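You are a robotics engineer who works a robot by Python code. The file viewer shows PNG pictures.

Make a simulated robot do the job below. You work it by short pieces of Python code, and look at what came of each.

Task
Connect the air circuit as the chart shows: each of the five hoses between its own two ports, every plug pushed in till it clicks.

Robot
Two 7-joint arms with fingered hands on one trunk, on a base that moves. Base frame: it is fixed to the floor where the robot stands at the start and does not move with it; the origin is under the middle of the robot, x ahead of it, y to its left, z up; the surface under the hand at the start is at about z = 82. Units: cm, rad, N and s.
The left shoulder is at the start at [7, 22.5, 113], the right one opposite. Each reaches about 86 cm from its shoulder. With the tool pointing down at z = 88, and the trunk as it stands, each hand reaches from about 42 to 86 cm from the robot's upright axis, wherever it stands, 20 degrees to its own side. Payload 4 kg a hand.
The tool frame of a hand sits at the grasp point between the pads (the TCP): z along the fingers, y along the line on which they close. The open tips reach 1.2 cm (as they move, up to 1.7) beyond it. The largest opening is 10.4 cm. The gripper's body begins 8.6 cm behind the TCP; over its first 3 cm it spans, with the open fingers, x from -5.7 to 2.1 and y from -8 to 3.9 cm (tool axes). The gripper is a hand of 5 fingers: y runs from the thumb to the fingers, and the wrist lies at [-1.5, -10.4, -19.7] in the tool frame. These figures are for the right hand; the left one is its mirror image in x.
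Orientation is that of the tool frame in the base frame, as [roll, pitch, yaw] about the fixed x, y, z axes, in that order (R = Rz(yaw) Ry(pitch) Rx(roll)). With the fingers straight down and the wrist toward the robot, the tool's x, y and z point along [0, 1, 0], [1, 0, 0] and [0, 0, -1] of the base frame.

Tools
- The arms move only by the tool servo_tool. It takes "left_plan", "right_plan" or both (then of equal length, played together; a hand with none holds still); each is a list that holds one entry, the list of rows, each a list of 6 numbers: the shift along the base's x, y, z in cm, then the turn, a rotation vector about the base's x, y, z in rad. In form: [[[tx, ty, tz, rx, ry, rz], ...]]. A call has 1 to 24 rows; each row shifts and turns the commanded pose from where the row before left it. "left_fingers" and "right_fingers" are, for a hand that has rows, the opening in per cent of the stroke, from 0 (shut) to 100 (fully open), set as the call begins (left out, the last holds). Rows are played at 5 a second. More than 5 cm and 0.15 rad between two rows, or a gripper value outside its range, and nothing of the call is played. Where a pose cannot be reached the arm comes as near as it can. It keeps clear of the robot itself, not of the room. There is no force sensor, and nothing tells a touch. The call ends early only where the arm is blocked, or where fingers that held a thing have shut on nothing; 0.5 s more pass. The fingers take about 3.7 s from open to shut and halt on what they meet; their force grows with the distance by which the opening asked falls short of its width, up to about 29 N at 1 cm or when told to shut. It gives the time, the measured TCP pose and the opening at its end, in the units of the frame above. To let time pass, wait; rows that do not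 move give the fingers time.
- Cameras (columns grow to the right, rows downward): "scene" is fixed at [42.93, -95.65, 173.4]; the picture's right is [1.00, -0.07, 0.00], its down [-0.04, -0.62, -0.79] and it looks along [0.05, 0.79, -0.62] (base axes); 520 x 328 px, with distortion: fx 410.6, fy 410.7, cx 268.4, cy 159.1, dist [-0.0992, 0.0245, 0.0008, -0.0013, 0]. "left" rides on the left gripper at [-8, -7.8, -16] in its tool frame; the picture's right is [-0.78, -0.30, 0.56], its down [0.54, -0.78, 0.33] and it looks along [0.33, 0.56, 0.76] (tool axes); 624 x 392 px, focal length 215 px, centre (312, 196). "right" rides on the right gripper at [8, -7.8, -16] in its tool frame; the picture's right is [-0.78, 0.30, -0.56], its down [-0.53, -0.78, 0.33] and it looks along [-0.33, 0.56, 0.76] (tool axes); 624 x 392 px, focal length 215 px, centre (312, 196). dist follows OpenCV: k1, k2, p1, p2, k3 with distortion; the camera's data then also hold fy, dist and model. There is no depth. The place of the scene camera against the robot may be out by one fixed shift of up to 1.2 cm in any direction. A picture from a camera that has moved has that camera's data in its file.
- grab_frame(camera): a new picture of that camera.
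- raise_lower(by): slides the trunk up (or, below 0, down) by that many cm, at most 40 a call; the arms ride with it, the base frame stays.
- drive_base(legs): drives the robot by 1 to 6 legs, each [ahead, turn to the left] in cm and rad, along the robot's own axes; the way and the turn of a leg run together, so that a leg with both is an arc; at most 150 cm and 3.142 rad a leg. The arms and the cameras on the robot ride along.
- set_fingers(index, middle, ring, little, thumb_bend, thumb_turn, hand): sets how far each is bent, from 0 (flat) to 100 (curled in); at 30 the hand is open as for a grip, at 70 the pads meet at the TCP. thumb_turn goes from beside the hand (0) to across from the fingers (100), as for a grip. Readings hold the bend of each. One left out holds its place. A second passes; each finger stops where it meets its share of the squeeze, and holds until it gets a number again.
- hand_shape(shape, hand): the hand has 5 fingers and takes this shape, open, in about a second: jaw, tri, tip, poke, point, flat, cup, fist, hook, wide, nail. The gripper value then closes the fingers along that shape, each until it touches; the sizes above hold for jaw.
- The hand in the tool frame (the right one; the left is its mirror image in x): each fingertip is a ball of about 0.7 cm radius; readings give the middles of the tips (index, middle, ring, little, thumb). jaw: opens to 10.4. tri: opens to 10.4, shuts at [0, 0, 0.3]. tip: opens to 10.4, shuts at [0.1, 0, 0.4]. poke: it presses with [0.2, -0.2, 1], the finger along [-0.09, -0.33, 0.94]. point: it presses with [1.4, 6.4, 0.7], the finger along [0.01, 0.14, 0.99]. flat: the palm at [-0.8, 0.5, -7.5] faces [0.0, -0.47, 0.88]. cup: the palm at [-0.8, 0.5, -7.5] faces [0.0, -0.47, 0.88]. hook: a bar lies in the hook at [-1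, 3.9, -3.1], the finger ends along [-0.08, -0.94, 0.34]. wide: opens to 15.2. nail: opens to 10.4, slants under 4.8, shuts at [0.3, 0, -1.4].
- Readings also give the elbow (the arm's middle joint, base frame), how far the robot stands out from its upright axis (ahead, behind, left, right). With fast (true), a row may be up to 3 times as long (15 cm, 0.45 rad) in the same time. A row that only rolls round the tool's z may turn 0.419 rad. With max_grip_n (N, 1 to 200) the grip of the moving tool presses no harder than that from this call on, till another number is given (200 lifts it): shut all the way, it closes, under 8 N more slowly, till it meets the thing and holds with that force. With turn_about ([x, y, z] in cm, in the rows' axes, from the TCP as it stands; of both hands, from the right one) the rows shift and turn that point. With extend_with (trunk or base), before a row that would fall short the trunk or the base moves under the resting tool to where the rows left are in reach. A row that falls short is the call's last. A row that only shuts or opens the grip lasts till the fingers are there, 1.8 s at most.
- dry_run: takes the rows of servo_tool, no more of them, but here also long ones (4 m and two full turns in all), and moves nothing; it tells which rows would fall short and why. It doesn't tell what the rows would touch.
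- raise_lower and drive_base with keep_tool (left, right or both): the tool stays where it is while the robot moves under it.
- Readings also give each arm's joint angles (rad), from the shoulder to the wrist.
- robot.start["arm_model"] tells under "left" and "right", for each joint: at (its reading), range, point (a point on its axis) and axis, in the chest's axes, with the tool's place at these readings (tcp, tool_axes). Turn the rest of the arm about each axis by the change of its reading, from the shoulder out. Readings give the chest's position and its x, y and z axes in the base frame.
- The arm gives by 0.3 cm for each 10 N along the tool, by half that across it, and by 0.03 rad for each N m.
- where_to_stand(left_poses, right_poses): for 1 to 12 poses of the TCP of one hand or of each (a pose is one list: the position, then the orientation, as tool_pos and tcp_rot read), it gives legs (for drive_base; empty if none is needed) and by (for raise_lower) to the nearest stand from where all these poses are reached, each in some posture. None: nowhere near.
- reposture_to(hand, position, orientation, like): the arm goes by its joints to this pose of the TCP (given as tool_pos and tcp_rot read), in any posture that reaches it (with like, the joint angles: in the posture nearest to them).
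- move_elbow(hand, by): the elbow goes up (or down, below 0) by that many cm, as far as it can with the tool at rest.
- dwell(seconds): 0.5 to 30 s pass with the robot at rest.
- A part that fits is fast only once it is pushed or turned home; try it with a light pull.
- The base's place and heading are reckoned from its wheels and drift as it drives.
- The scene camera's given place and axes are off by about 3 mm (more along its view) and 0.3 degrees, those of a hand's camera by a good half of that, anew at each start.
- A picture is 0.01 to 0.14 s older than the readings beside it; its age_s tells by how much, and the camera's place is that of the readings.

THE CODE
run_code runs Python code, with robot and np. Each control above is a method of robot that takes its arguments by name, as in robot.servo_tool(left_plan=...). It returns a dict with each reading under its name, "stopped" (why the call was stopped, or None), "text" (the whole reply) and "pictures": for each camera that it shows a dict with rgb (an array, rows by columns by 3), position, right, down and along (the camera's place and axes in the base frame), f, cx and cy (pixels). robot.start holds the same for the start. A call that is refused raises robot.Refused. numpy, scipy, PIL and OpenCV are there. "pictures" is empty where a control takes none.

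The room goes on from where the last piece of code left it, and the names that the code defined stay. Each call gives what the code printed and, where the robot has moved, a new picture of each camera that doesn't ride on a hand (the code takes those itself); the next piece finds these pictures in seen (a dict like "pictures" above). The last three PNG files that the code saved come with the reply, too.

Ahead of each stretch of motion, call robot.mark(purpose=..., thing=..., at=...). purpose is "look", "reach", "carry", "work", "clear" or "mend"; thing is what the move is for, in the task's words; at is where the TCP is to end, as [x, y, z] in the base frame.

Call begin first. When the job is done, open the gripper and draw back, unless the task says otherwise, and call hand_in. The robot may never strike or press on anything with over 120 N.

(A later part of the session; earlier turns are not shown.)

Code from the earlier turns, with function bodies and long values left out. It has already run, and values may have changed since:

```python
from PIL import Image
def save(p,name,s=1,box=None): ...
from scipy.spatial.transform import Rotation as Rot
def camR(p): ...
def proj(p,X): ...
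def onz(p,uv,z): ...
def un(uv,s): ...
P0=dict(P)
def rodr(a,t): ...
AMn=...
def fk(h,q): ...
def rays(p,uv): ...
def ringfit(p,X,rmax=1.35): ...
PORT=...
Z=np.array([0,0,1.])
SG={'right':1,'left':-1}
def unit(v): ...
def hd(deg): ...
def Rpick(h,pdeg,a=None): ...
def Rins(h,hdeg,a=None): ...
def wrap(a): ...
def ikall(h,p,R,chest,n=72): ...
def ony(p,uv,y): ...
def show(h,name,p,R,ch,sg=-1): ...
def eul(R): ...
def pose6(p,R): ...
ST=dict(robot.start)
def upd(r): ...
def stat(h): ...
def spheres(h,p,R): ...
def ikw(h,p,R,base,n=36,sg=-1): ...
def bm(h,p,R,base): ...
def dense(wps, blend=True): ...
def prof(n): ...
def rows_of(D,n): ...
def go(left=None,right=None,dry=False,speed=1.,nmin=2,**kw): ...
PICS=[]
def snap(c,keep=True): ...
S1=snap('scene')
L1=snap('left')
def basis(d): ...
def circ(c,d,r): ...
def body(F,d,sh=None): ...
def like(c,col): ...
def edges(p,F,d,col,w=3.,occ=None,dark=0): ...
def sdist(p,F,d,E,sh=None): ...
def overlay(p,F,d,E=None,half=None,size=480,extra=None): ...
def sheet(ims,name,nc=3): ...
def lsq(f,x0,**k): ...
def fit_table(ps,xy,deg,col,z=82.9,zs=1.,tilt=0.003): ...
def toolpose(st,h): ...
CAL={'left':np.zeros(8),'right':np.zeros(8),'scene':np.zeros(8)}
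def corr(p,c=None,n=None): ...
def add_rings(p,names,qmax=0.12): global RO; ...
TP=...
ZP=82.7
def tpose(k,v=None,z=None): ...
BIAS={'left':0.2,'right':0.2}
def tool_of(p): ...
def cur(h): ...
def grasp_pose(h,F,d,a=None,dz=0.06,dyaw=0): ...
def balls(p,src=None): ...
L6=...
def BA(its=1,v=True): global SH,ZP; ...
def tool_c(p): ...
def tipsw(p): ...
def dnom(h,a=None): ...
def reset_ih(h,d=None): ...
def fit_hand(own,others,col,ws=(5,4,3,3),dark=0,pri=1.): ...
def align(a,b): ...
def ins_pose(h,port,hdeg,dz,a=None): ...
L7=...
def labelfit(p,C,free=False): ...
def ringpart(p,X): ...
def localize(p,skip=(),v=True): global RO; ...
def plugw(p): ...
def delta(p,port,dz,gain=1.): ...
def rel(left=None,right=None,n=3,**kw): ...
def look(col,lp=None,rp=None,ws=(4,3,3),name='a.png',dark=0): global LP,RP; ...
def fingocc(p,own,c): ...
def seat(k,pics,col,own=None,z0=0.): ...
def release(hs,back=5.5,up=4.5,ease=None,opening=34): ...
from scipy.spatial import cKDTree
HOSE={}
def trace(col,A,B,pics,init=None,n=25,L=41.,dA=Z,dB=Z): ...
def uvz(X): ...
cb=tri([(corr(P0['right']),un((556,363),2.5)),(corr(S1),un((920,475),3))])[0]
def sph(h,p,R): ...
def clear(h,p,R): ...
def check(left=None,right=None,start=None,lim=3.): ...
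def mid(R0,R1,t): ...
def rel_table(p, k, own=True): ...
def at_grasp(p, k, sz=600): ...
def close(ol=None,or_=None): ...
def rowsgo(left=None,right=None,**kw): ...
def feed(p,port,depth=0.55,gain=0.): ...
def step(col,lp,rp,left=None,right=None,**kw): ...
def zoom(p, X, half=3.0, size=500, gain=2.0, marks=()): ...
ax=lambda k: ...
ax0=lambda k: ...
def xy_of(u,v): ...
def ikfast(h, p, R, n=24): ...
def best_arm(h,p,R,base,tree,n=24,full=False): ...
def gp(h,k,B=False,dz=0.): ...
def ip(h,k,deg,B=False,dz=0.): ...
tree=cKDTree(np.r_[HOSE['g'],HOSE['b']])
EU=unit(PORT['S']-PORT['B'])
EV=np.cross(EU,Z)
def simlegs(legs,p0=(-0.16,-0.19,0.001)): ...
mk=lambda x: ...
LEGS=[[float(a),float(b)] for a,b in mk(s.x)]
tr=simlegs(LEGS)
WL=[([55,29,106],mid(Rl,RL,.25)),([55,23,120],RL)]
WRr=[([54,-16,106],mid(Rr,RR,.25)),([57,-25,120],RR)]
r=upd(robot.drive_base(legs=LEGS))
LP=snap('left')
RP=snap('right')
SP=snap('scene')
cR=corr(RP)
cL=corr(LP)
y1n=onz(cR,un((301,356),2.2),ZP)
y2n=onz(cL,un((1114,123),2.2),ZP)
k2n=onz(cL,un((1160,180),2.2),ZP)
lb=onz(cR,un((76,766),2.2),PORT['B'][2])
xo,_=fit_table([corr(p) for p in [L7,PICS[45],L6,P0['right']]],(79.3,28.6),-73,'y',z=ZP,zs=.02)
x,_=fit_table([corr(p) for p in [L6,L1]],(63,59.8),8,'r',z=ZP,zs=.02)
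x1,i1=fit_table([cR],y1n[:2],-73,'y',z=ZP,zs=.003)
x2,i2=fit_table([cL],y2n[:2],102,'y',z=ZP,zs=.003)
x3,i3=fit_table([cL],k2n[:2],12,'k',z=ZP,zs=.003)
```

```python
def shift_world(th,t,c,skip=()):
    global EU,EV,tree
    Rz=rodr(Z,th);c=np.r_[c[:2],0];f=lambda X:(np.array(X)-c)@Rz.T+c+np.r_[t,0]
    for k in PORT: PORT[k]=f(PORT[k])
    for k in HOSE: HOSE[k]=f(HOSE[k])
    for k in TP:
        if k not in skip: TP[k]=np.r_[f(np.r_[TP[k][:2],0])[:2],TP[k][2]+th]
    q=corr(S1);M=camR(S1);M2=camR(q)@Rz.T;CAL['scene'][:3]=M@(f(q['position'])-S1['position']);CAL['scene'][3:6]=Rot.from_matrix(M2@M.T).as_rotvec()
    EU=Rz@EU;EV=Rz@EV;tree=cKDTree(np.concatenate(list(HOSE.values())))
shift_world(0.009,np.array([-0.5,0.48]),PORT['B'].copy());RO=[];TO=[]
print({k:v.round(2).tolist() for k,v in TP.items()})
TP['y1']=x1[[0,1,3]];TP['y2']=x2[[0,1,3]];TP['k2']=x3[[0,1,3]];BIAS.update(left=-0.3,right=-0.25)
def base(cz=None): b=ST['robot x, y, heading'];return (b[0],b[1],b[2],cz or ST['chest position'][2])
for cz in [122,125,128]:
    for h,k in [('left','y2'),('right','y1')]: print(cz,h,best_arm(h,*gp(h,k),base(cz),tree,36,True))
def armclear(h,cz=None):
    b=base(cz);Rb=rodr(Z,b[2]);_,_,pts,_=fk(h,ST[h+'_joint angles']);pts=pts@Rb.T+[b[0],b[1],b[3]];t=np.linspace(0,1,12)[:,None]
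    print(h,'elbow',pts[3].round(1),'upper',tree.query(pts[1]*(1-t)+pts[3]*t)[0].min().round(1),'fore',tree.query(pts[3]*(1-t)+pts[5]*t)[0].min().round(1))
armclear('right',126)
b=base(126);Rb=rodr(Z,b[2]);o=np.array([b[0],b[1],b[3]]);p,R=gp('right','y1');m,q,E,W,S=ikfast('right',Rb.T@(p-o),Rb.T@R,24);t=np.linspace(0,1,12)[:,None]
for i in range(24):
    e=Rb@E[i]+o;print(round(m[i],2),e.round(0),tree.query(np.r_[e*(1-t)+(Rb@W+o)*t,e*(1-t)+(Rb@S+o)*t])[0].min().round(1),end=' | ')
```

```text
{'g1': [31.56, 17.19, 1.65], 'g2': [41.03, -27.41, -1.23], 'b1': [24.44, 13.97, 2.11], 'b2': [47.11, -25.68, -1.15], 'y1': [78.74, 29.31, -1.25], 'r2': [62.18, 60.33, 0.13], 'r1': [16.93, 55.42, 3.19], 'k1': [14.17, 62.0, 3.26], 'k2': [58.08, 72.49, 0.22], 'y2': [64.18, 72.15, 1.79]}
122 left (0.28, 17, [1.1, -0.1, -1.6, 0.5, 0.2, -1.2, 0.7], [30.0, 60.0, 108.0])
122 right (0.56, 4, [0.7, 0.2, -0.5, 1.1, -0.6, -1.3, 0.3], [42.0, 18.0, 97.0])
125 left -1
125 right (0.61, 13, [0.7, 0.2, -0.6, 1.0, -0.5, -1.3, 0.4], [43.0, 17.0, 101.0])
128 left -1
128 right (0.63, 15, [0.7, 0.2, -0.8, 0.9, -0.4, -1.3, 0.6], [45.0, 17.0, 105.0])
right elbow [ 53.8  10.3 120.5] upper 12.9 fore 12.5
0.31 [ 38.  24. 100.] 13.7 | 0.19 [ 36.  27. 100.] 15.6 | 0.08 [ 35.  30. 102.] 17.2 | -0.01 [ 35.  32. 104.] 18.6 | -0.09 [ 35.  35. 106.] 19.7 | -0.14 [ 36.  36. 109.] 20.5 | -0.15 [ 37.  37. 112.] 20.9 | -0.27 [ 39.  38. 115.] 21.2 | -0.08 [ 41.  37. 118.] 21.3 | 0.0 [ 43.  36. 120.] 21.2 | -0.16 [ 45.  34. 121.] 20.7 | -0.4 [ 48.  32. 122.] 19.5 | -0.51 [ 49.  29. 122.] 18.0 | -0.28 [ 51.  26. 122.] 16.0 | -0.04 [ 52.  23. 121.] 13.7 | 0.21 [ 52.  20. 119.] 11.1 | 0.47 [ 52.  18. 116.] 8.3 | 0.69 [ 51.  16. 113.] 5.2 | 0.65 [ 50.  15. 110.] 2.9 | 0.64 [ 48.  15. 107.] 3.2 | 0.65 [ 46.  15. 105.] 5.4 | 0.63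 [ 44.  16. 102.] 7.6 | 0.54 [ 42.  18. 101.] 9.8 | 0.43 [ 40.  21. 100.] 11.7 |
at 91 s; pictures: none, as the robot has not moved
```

```python
def tasks():
    return {'Ypick':[('left',gp('left','y2')),('right',gp('right','y1'))],'Yins':[('left',ip('left','X',-115)),('right',ip('right','OUT',60))],'R_ii':[('left',gp('left','r2')),('right',gp('right','r1',1))],'Rin_ii':[('left',ip('left','Q',-85)),('right',ip('right','IN',5,1))],'K_ii':[('left',gp('left','k2')),('right',gp('right','k1',1))],'Kin_ii':[('left',ip('left','S',-140)),('right',ip('right','P',-25,1))]}
T=tasks()
for legs in [[[0,0]],[[3,-0.04]],[[3,-0.08]]]:
    b=simlegs(legs,base()[:3])[-1];print(legs,b,np.linalg.norm(b[:2]-[11.1,61.1])-27)
    for k in T: print('  ',k,[(cz,[round(float(best_arm(h,*ps,(*b,cz),tree,36)),2) for h,ps in T[k]]) for cz in [120,124,128,132,136]])
```

```text
[[0, 0]] [ 4.87 28.91  0.47] 5.787329869936038
   Ypick [(120, [0.33, 0.28]), (124, [0.21, 0.62]), (128, [-1.0, 0.63]), (132, [-1.0, 0.64]), (136, [-1.0, 0.19])]
   Yins [(120, [0.38, -1.0]), (124, [0.36, -1.0]), (128, [0.33, 0.1]), (132, [0.29, 0.23]), (136, [0.22, 0.37])]
   R_ii [(120, [0.9, 0.62]), (124, [0.85, 0.62]), (128, [0.77, 0.61]), (132, [0.62, 0.59]), (136, [0.36, 0.55])]
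   Rin_ii [(120, [0.46, -1.0]), (124, [0.54, 0.02]), (128, [0.63, 0.15]), (132, [0.74, 0.28]), (136, [0.86, 0.42])]
   K_ii [(120, [0.97, 0.39]), (124, [0.85, 0.38]), (128, [0.69, 0.37]), (132, [0.51, 0.35]), (136, [0.28, 0.31])]
   Kin_ii [(120, [0.3, 0.18]), (124, [0.26, 0.13]), (128, [0.2, 0.31]), (132, [0.09, 0.58]), (136, [-1.0, 0.61])]
[[3, -0.04]] [ 7.57 30.21  0.43] 4.088669536418422
   Ypick [(120, [0.51, 0.29]), (124, [0.45, 0.54]), (128, [0.36, 0.58]), (132, [-1.0, 0.67]), (136, [-1.0, 0.55])]
   Yins [(120, [0.46, -1.0]), (124, [0.44, -1.0]), (128, [0.42, 0.08]), (132, [0.38, 0.22]), (136, [0.34, 0.36])]
   R_ii [(120, [1.02, 0.58]), (124, [0.98, 0.58]), (128, [0.89, 0.58]), (132, [0.76, 0.56]), (136, [0.55, 0.54])]
   Rin_ii [(120, [0.34, -1.0]), (124, [0.43, -1.0]), (128, [0.52, 0.13]), (132, [0.63, 0.26]), (136, [0.76, 0.41])]
   K_ii [(120, [1.07, 0.34]), (124, [0.95, 0.35]), (128, [0.8, 0.34]), (132, [0.63, 0.33]), (136, [0.44, 0.28])]
   Kin_ii [(120, [0.42, 0.12]), (124, [0.4, 0.12]), (128, [0.35, 0.3]), (132, [0.3, 0.57]), (136, [0.2, 0.61])]
[[3, -0.08]] [ 7.6  30.16  0.39] 4.1400560133778015
   Ypick [(120, [0.57, 0.33]), (124, [0.52, 0.56]), (128, [0.45, 0.52]), (132, [0.31, 0.6]), (136, [-1.0, 0.44])]
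   Yins [(120, [0.51, -1.0]), (124, [0.5, -1.0]), (128, [0.47, 0.09]), (132, [0.44, 0.22]), (136, [0.39, 0.36])]
   R_ii [(120, [1.01, 0.53]), (124, [1.04, 0.55]), (128, [0.95, 0.55]), (132, [0.79, 0.53]), (136, [0.58, 0.5])]
   Rin_ii [(120, [0.31, -1.0]), (124, [0.4, 0.01]), (128, [0.49, 0.14]), (132, [0.61, 0.27]), (136, [0.73, 0.41])]
   K_ii [(120, [1.04, 0.3]), (124, [0.96, 0.31]), (128, [0.81, 0.31]), (132, [0.64, 0.29]), (136, [0.45, 0.25])]
   Kin_ii [(120, [0.49, 0.1]), (124, [0.46, 0.11]), (128, [0.42, 0.33]), (132, [0.36, 0.55]), (136, [0.28, 0.58])]
at 91 s; pictures: none, as the robot has not moved
```

```python
r=upd(robot.drive_base(legs=[[3,-0.07]]));print(r['stopped'],ST['robot x, y, heading'],ST['time_s'])
armclear('right',129);pl,Rl=cur('left');pr,Rr=cur('right');check([(pl-11*Z,Rl)],[(pr-11*Z,Rr)],lim=8)
for cz in [127,129,131]:
    for h,k in [('left','y2'),('right','y1')]: print(cz,h,best_arm(h,*gp(h,k),base(cz),tree,36,True))
LP=snap('left');RP=snap('right')
x1,i1=fit_table([corr(RP)],TP['y1'][:2],-72,'y',z=ZP,zs=.003);x2,i2=fit_table([corr(LP)],TP['y2'][:2],108,'y',z=ZP,zs=.003);print(TP['y1'],TP['y2'])
```

```text
None [7.44, 29.84, 0.398] 92.0
right elbow [ 55.    7.8 123.5] upper 16.6 fore 15.7
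clear: right chart 7.1 itip @1.00
127 left (0.45, 17, [1.1, 0.0, -1.6, 0.7, 0.2, -1.3, 0.8], [32.0, 64.0, 111.0])
127 right (0.54, 12, [0.6, 0.1, -0.7, 1.0, -0.5, -1.3, 0.4], [43.0, 17.0, 102.0])
129 left (0.4, 17, [1.0, -0.0, -1.6, 0.6, 0.2, -1.2, 0.8], [32.0, 62.0, 112.0])
129 right (0.51, 12, [0.6, 0.1, -0.7, 0.9, -0.6, -1.2, 0.5], [43.0, 18.0, 104.0])
131 left (0.33, 18, [1.0, -0.1, -1.6, 0.5, 0.1, -1.1, 0.8], [32.0, 60.0, 113.0])
131 right (0.62, 14, [1.1, 0.2, -1.9, 0.8, 0.4, -1.2, 1.0], [51.0, 18.0, 115.0])
y c [78.5  29.34 82.76] deg -71.4 tilt -0.0 [(55, -0.15, 0.2)]
y c [64.03 72.76 82.76] deg 107.5 tilt -0.0 [(60, -0.26, 0.15)]
[78.65 29.33 -1.25] [64.1  72.68  1.89]
at 92 s; pictures: scene
```

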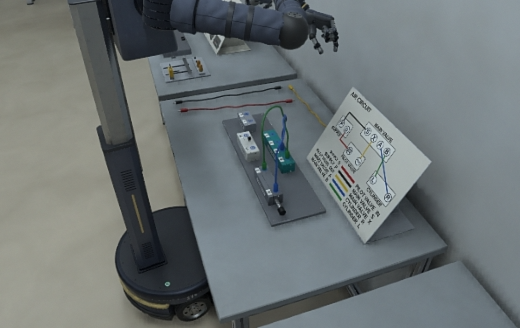

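```python
shift_world(-0.001,np.array([-0.14,0.05]),PORT['B'].copy());TP['y1']=x1[[0,1,3]];TP['y2']=x2[[0,1,3]]
r=upd(robot.raise_lower(by=-10))
GL=gp('left','y2');GR=gp('right','y1');pr,Rr=cur('right')
WL=[(GL[0]+9*Z,GL[1])];WRr=[([74,31,102],GR[1]),(GR[0]+9*Z,GR[1])]
check(WL+[GL],WRr+[GR]);r=go(WL+[GL],WRr+[GR],dry=True)
if 'every row' in r['text']:
    r=go(WL,WRr,speed=0.8,left_fingers=29,right_fingers=29);armclear('right')
    LP=snap('left');RP=snap('right');SP=snap('scene');LPa,RPa=LP,RP
    xl,i1=rel_table(LP,'y2');xr,i2=rel_table(RP,'y1');sheet(i1+i2,'a.png');save(SP,'c.png',4,(130,20,400,240))
    sheet([Image.fromarray(p['rgb']).resize((936,588),Image.BICUBIC) for p in [LP,RP]],'b.png',1)
```

```text
clear: left table -0.1 itip @1.00; left wall 1.9 ipip @0.90; right table -0.1 itip @1.00; right wall 0.2 ipip @0.88; both hands 2.6 cam/cam @1.00
10 every row is in reach
left fingertips at the last pose, as now bent (base frame): [[66.4, 73.2, 82.8], [64.6, 69.2, 86.8], [64.2, 69.6, 88.6], [64.0, 69.8, 89.9], [61.6, 71.6, 82.8]]
right fingertips at the last pose, as now bent (base frame): [[80.9, 30.2, 82.7], [77.1, 32.3, 86.7], [77.0, 31.7, 88.5], [77.0, 31.5, 89.8], [76.1, 28.6, 82.8]]
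left err [0.09 0.14 0.09] [0.0, 0.002, -0.003]
left t 95.9 p [64.28 72.35 92.09] q [ 0.97  0.14 -1.25  1.01 -0.06 -1.44  0.57] el [ 30.  67. 112.] w 3.09 idx [-0.07  2.19  0.4 ] th [ 0.04 -2.31  0.33] chest [7.72, 30.17, 129.86]
right err [ 0.09 -0.08 -0.23] [-0.004, 0.001, -0.001]
right t 95.9 p [78.41 29.8  91.77] q [ 1.14  0.41 -1.61  1.21  0.27 -1.51  0.84] el [ 53.  12. 117.] w 3.11 idx [0.   2.12 0.45] th [-0.04 -2.33  0.34] chest [7.72, 30.17, 129.86]
right elbow [ 52.9  12.1 116.8] upper 8.9 fore 7.8
y c [64.29 72.78 82.76] deg 108.1 tilt -0.0 [(64, -0.2, 0.11)]
   was [64.03 72.76] 107.5
y c [78.56 29.28 82.76] deg -71.4 tilt -0.0 [(62, -0.16, 0.16)]
   was [78.5  29.34] -71.4
at 96 s; pictures: scene, a.png, c.png, b.png
```

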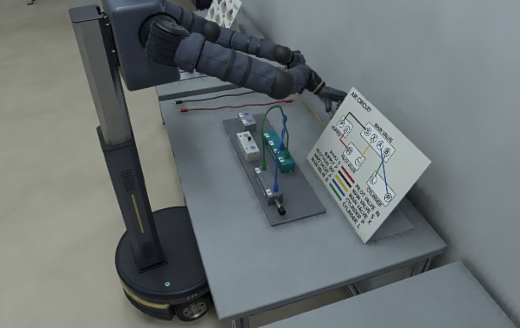

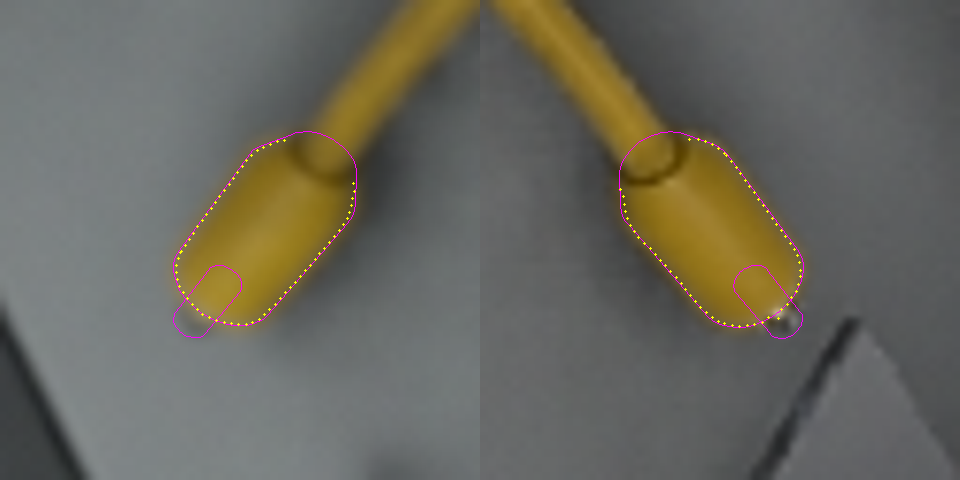

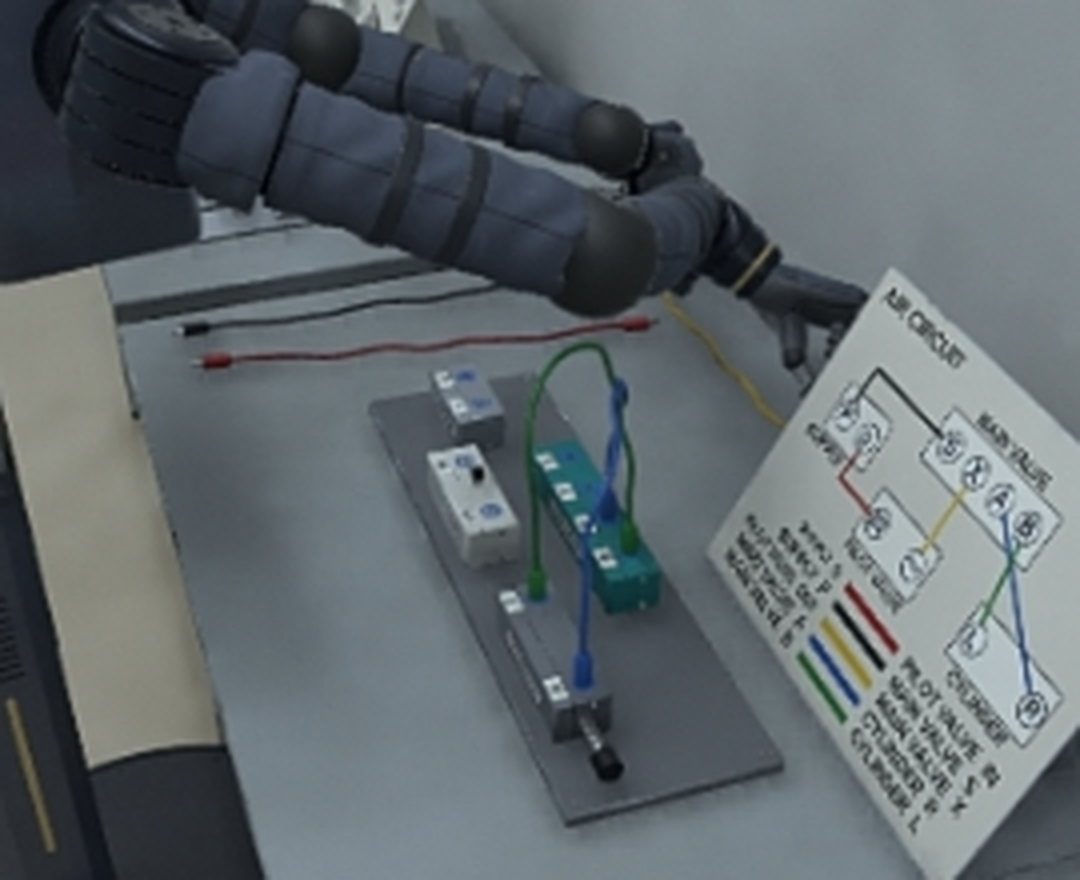

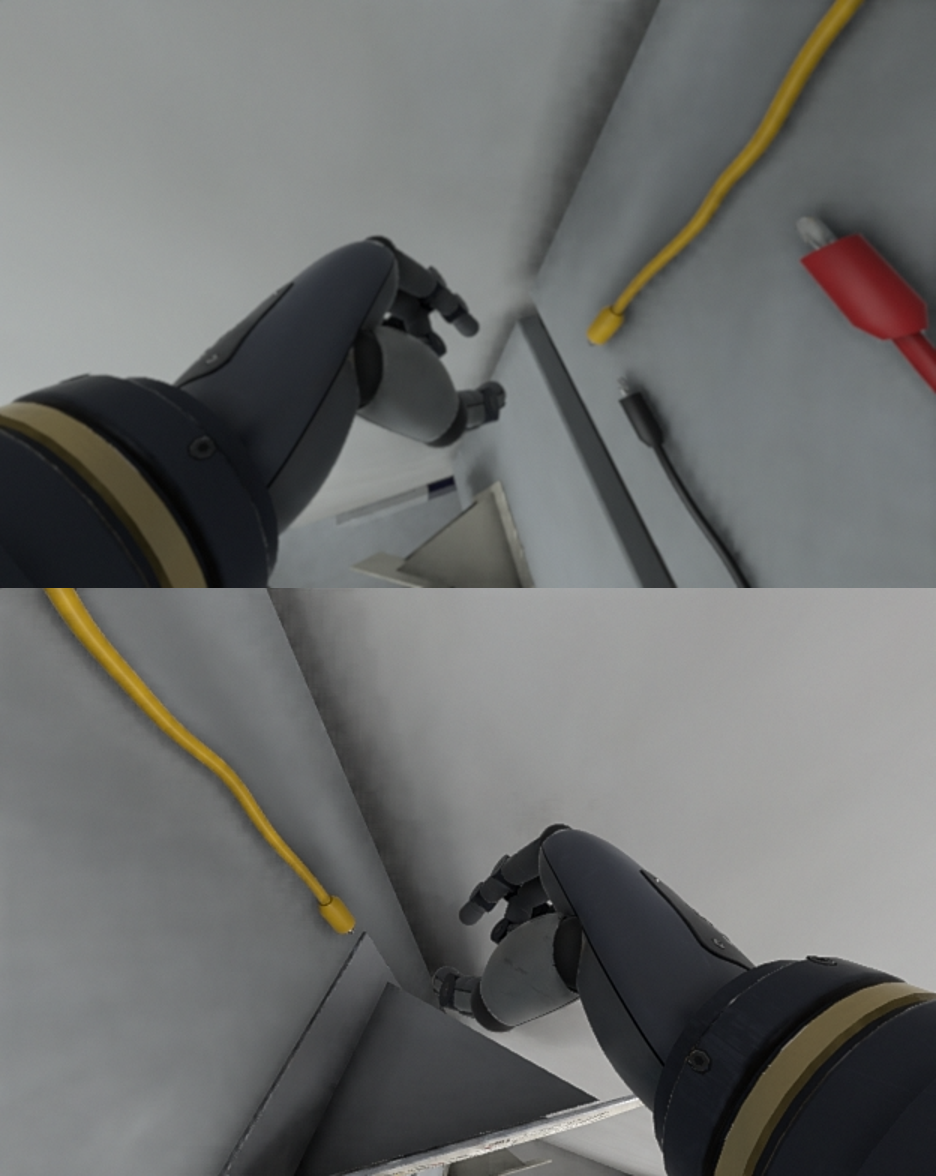

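```python
r=upd(robot.move_elbow(hand='right',by=3));stat('right');armclear('right')
TP['y2']=(xl[[0,1,3]]*.65+TP['y2']*.35);TP['y1']=(xr[[0,1,3]]*.65+TP['y1']*.35)
x,i1=fit_table([corr(LPa)],TP['r2'][:2],7,'r',z=ZP,zs=.003);TP['r2']=x[[0,1,3]];x,i2=fit_table([corr(LPa)],TP['k2'][:2],14,'k',z=ZP,zs=.003)
GL=gp('left','y2',dz=0.1);GR=gp('right','y1',dz=0.1)
r=go([GL],[GR],nmin=6);armclear('right')
LP=snap('left');RP=snap('right');ol,i3=at_grasp(LP,'y2');or_,i4=at_grasp(RP,'y1');sheet([i3,i4],'a.png');sheet([zoom(LPa,tpose('r2')[0]-0.5*tpose('r2')[1],2.6,size=480,gain=1.5)]+i1+i2,'b.png')
```

```text
right t 96.8 p [78.39 29.81 91.87] q [ 1.25  0.4  -1.81  1.21  0.41 -1.47  0.95] el [ 54.  13. 120.] w 3.11 idx [0.   2.12 0.45] th [-0.04 -2.33  0.34] chest [7.72, 30.16, 129.86]
right elbow [ 54.   12.9 119.6] upper 11.8 fore 10.3
r c [62.46 60.47 82.76] deg 6.9 tilt -0.001 [(191, 0.24, 0.16)]
k c [58.52 72.37 82.76] deg 12.9 tilt 0.0 [(61, 0.43, 0.78)]
left err [-0.02  0.27 -0.04] [0.001, 0.003, -0.0]
left t 98.5 p [64.36 72.5  83.07] q [ 0.92 -0.03 -1.31  0.58 -0.13 -1.17  0.72] el [ 31.  61. 110.] w 3.09 idx [-0.07  2.19  0.4 ] th [ 0.04 -2.31  0.33] chest [7.72, 30.16, 129.95]
right err [-0.06 -0.16  0.01] [0.004, -0.005, -0.002]
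right t 98.5 p [78.3  29.69 83.11] q [ 1.09  0.28 -1.82  0.92  0.32 -1.31  1.02] el [ 52.  16. 114.] w 3.11 idx [0.   2.12 0.45] th [-0.04 -2.33  0.34] chest [7.72, 30.16, 129.95]
right elbow [ 51.5  16.2 114.5] upper 6.8 fore 6.2
left plug minus pinch [-0.09 -0.28 -0.04] 60
right plug minus pinch [-0.    0.12 -0.03] 59
at 98 s; pictures: scene, a.png, b.png
```

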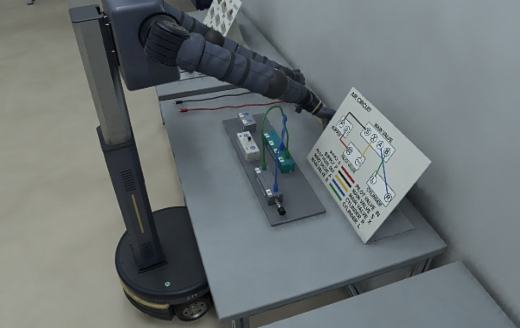

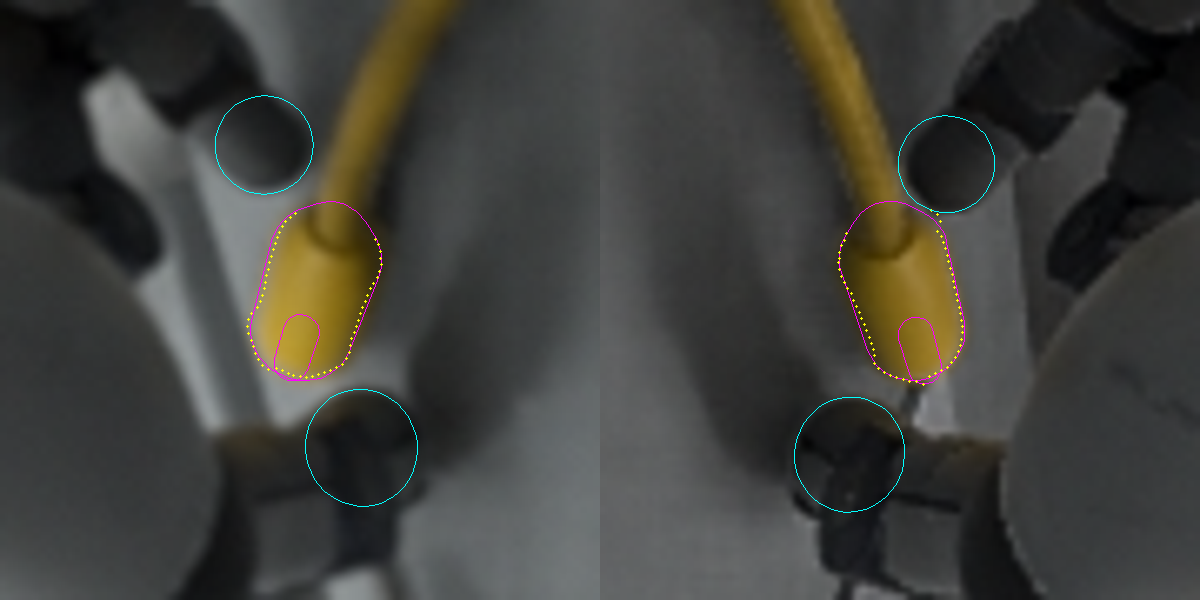

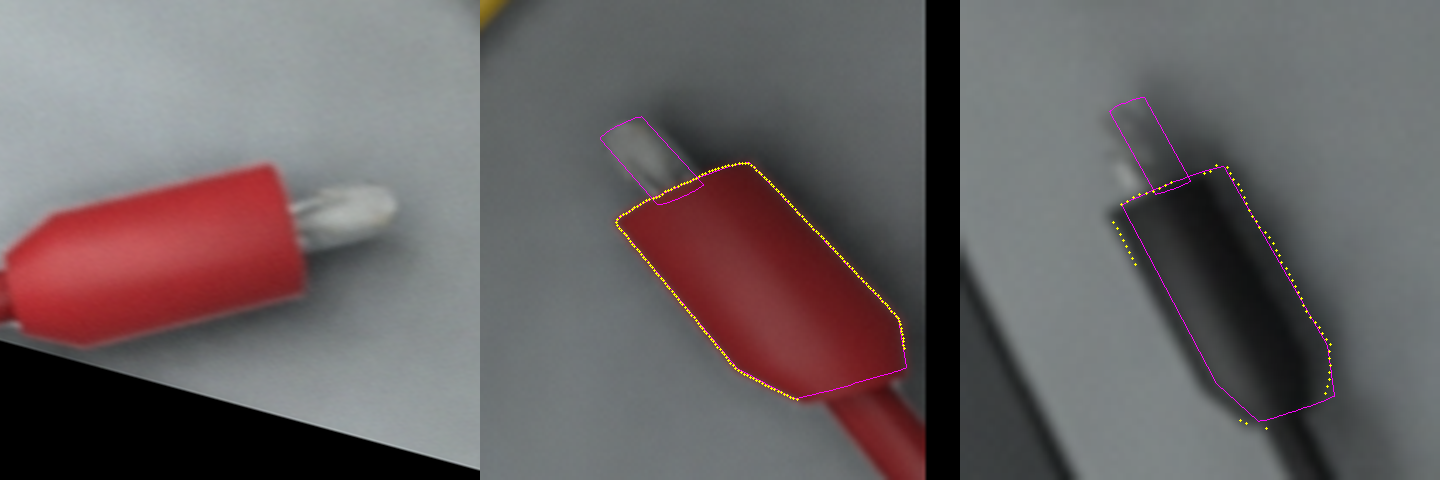

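```python
close([-0.05,-0.28,0.03],[0,0.15,0.04])
LP=snap('left');RP=snap('right')
sheet([overlay(corr(LP),*tpose('y2'),extra=balls(corr(LP),LP),half=45,size=600),overlay(corr(RP),*tpose('y1'),extra=balls(corr(RP),RP),half=45,size=600)],'a.png')
def simarm(h,wps,start=None,q0=None,cz=None,v=True):
    b=base(cz);Rb=rodr(Z,b[2]);o=np.array([b[0],b[1],b[3]]);q=np.array(ST[h+'_joint angles'] if q0 is None else q0,float);D=dense([start or cur(h)]+list(wps));rng=AMn[h]['rng'];t=np.linspace(0,1,10)[:,None];out=[]
    for i in list(range(0,400,5))+[399]:
        pt=Rb.T@(D[1][i]-o);Rt=Rb.T@D[2][i].as_matrix()
        for it in range(3):
            p,R,pts,axs=fk(h,q);e=np.r_[(pt-p)/20,Rot.from_matrix(Rt@R.T).as_rotvec()];J=np.r_[np.cross(axs,p-pts).T/20,axs.T]
            w=np.clip(np.minimum(q-rng[:,0],rng[:,1]-q)/.25,.05,1);Jw=J*w;q=np.clip(q+w*(Jw.T@np.linalg.solve(Jw@Jw.T+1e-4*np.eye(6),e)),rng[:,0],rng[:,1])
        P_=pts@Rb.T+o;out.append((tree.query(np.r_[P_[1]*(1-t)+P_[3]*t,P_[3]*(1-t)+P_[5]*t])[0].min(),P_[3],q.copy(),np.linalg.norm(e),i/399))
    m=min(out,key=lambda x:x[0]);ml=min(out,key=lambda x:np.minimum(x[2]-rng[:,0],rng[:,1]-x[2]).min())
    if v: print(h,'arm-hose %.1f @%.2f el'%(m[0],m[4]),m[1].round(0),'| end el',out[-1][1].round(0),'q',q,'| min elbow z %.0f'%min(x[1][2] for x in out),'margin %.2f'%np.minimum(ml[2]-rng[:,0],rng[:,1]-ml[2]).min(),'err %.3f'%max(x[3] for x in out))
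    return q
pl,Rl=cur('left');pr,Rr=cur('right');st={'left':(pl+8*Z,Rl),'right':(pr+8*Z,Rr)}
WL=[([59,63,97],mid(Rl,Rins('left',-75),.55)),([55,48,100],Rins('left',-88)),([54.5,36,98],Rins('left',-108))]
WRr=[([66,35,99],mid(Rr,Rins('right',100),.55)),([52,28,101],Rins('right',82)),([45,22,98],Rins('right',70))]
check(WL,WRr,st,5);simarm('left',WL,st['left'],cz=138);simarm('right',WRr,st['right'],cz=138)
```

```text
right t 99.9 p [78.5  29.97 83.24] q [ 1.09  0.27 -1.82  0.92  0.33 -1.31  1.02] el [ 51.  16. 115.] w 1.19 idx [0.1  0.99 0.44] th [ 0.   -1.25  0.2 ] chest [7.71, 30.15, 129.95]
left t 99.9 p [64.3  72.1  83.15] q [ 0.92 -0.02 -1.31  0.6  -0.13 -1.19  0.72] el [ 31.  61. 110.] w 0.92 idx [-0.14  1.06  0.44] th [-0.09 -1.05  0.2 ] chest [7.71, 30.15, 129.95]
clear: left wall 1.8 ipip @0.00; right wall -0.0 ipip @0.00; right hose g 1.3 mcp4 @0.80; right hose b 2.9 mcp4 @0.80; both hands 1.4 cam/cam @0.12
left arm-hose 37.1 @1.00 el [ 21.  66. 112.] | end el [ 21.  66. 112.] q [ 0.61  0.22 -0.98  1.42  1.22 -0.86  0.2 ] | min elbow z 112 margin 0.36 err 0.000
right arm-hose 11.4 @0.69 el [ 45.  -9. 125.] | end el [ 37. -15. 125.] q [ 0.22  1.22 -1.51  2.38 -0.71 -1.26  2.81] | min elbow z 122 margin 0.13 err 0.000
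at 100 s; pictures: scene, a.png
```

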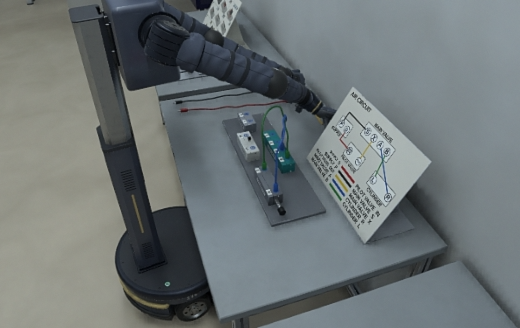

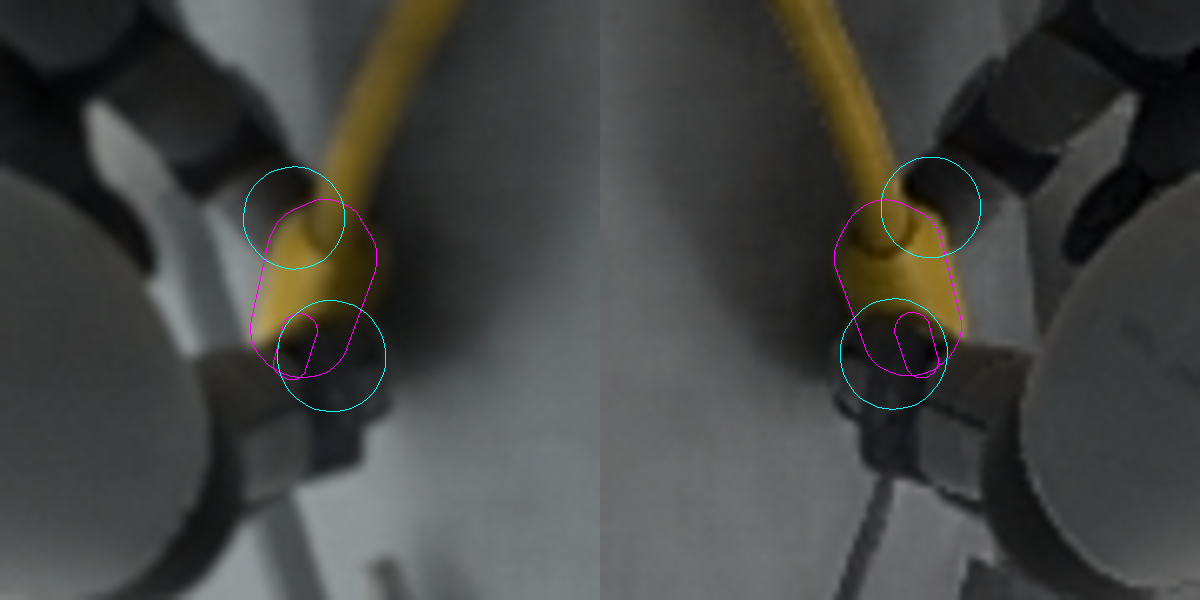

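```python
robot.mark(purpose='carry',thing='yellow hose, to main valve X and pilot valve OUT',at=[54.2,24.4,90.5])
r=upd(robot.raise_lower(by=9.5));pl,Rl=cur('left');pr,Rr=cur('right')
WL=[([61.5,70.5,95],mid(Rl,Rins('left',-75),.3)),([57,64,98],mid(Rl,Rins('left',-75),.65)),([54,51,98],Rins('left',-88)),([54.5,37,95.5],Rins('left',-110))]
WRr=[([73.5,30,95],mid(Rr,Rins('right',100),.3)),([64,33,98],mid(Rr,Rins('right',100),.65)),([50,29.5,98],Rins('right',82)),([45,22.5,95.5],Rins('right',70))]
check(WL,WRr,None,5);simarm('left',WL);simarm('right',WRr);r=go(WL,WRr,dry=True)
```

```text
clear: left wall 1.7 ipip @0.00; right chart 3.6 pip4 @0.28; right wall 0.0 ipip @0.00; right hose g 3.3 flange @0.72; right hose b 3.2 mcp4 @0.78; both hands 2.3 cam/cam @0.00
left arm-hose 37.9 @1.00 el [ 21.  66. 113.] | end el [ 21.  66. 113.] q [ 0.62  0.22 -1.03  1.28  1.36 -0.8   0.01] | min elbow z 113 margin 0.37 err 0.000
right arm-hose 10.0 @0.68 el [ 45.  -8. 125.] | end el [ 36. -14. 124.] q [ 0.17  1.14 -1.49  2.25 -0.75 -1.22  2.84] | min elbow z 124 margin 0.16 err 0.000
18 every row is in reach
left fingertips at the last pose, as now bent (base frame): [[55.5, 36.2, 95.3], [55.9, 41.2, 99.3], [56.2, 42.9, 98.6], [56.6, 44.1, 98.3], [53.5, 37.1, 95.3]]
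right fingertips at the last pose, as now bent (base frame): [[46.0, 22.3, 95.3], [43.2, 18.2, 99.3], [42.5, 16.6, 98.7], [42.0, 15.5, 98.3], [43.9, 22.9, 95.3]]
at 102 s; pictures: scene
```

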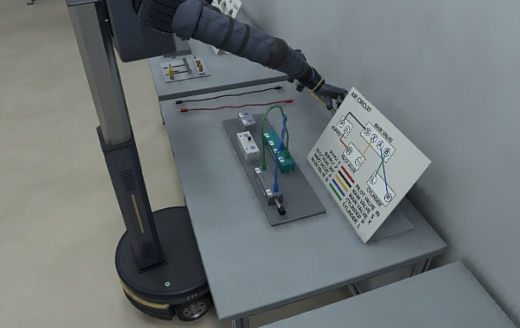

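```python
r=go(WL,WRr,speed=0.8);armclear('right')
LP=snap('left');RP=snap('right');SP=snap('scene')
def register(pics):
    for it in range(2):
        for p in pics: localize(p)
        ids=[p['id'] for p in pics];ob=[o for o in RO if o[0] in ids];c=PORT['X'].copy()
        def f(x):
            Rz=rodr(Z,x[2]);r=[]
            for j,p in enumerate(pics):
                n=x[3+6*j:9+6*j];oo=[o for o in ob if o[0]==p['id']]
                if oo: r.append((proj(corr(p,None,n),[(Rz@(PORT[o[1]]-c)+c+[x[0],x[1],0]) for o in oo])-[o[2] for o in oo]).ravel()/.15)
                r+=[n[:3]/.08,n[3:]/.0012]
            return np.concatenate(r)
        x=lsq(f,np.zeros(3+6*len(pics)),loss='soft_l1',f_scale=2).x;print('register',x[:2],x[2].round(4));shift_world(x[2],x[:2],c)
    for p in pics: localize(p)
register([LP,RP])
look('y','-','-',ws=(5,4,3,3));save(SP,'c.png',5,(130,50,330,240))
sheet([Image.fromarray(p['rgb']).resize((1092,686),Image.BICUBIC) for p in [LP,RP]],'b.png',1)
```

```text
left err [ 0.07 -0.27  0.06] [0.002, 0.004, 0.006]
left t 106.9 p [54.57 36.73 95.56] q [ 0.62  0.21 -1.04  1.29  1.34 -0.79  0.04] el [ 22.  66. 114.] w 0.71 idx [-0.14  1.06  0.44] th [-0.02 -1.08  0.26] chest [7.64, 30.12, 139.43]
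right err [-0.07  0.08  0.05] [0.001, -0.0, 0.006]
right t 106.9 p [44.93 22.58 95.55] q [ 0.14  1.15 -1.47  2.25 -0.77 -1.21  2.85] el [ 36. -14. 124.] w 0.91 idx [0.05 0.98 0.28] th [ 0.   -1.25  0.2 ] chest [7.64, 30.12, 139.43]
right elbow [ 36.1 -14.3 124.2] upper 32.4 fore 18.6
84 left shift [-0.13  0.07 -0.04] [ 0.09 -0.82 -0.91] Q:ring:0.02 S:ring:0.14 S:lab:0.20 X:ring:0.22 X:lab:0.16 A:lab:0.10 B:lab:0.13 IN:ring:0.08 OUT:part20:0.06
85 right shift [-0.14 -0.03  0.07] [ 0.29 -1.7  -0.66] P:ring:0.08 P:lab:0.05 Q:ring:0.03 Q:lab:0.15 S:ring:0.09 S:lab:0.09 X:part20:0.09 IN:ring:0.08 R:lab:0.09
register [0.16 0.  ] 0.0016
84 left shift [-0.    0.06 -0.04] [-0.24  0.16 -0.07] Q:ring:0.04 S:ring:0.14 S:lab:0.19 X:ring:0.24 X:lab:0.15 A:lab:0.07 B:lab:0.10 IN:ring:0.08 OUT:part20:0.08 L:lab:0.05
85 right shift [ 0.   -0.06  0.06] [-0.31 -0.92  0.45] P:ring:0.07 P:lab:0.07 Q:ring:0.02 Q:lab:0.15 S:ring:0.08 S:lab:0.06 X:part20:0.09 IN:ring:0.07 R:lab:0.04
register [-0. -0.] -0.0
84 left shift [-0.    0.06 -0.04] [-0.23  0.15 -0.07] Q:ring:0.04 S:ring:0.14 S:lab:0.19 X:ring:0.24 X:lab:0.15 A:lab:0.07 B:lab:0.10 IN:ring:0.08 OUT:part20:0.08 L:lab:0.05
85 right shift [ 0.   -0.06  0.06] [-0.31 -0.94  0.44] P:ring:0.07 P:lab:0.07 Q:ring:0.02 Q:lab:0.15 S:ring:0.08 S:lab:0.06 X:part20:0.09 IN:ring:0.07 R:lab:0.04
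87 left shift [-0.    0.06 -0.04] [-0.28  0.18 -0.21] Q:ring:0.05 S:ring:0.15 S:lab:0.17 X:part32:0.24 X:lab:0.14 A:lab:0.07 B:lab:0.10 IN:ring:0.06 OUT:part21:0.13 L:lab:0.07
88 right shift [ 0.   -0.06  0.06] [-0.27 -0.93  0.43] P:ring:0.07 P:lab:0.08 Q:ring:0.02 Q:lab:0.15 S:ring:0.08 S:lab:0.05 X:part19:0.08 IN:ring:0.08 R:lab:0.05
left tip [54.26 36.3  92.57] d [-0.05, -0.001, -0.999] | tool F [ 0.78 -0.05  1.67] tip [ 1.56 -0.1   2.58] a 49.1 side -2.4 gd 1.56 off [-0.17  0.03  0.14] [(31, 0.3), (47, 0.24)]
right tip [44.98 23.15 92.73] d [-0.007, 0.038, -0.999] | tool F [-0.69 -0.16  1.64] tip [-1.46 -0.18  2.56] a 49.9 side -1.1 gd 1.53 off [0.27 0.01 0.23] [(33, 0.24), (77, 0.28)]
at 107 s; pictures: scene, a.png, c.png, b.png
```

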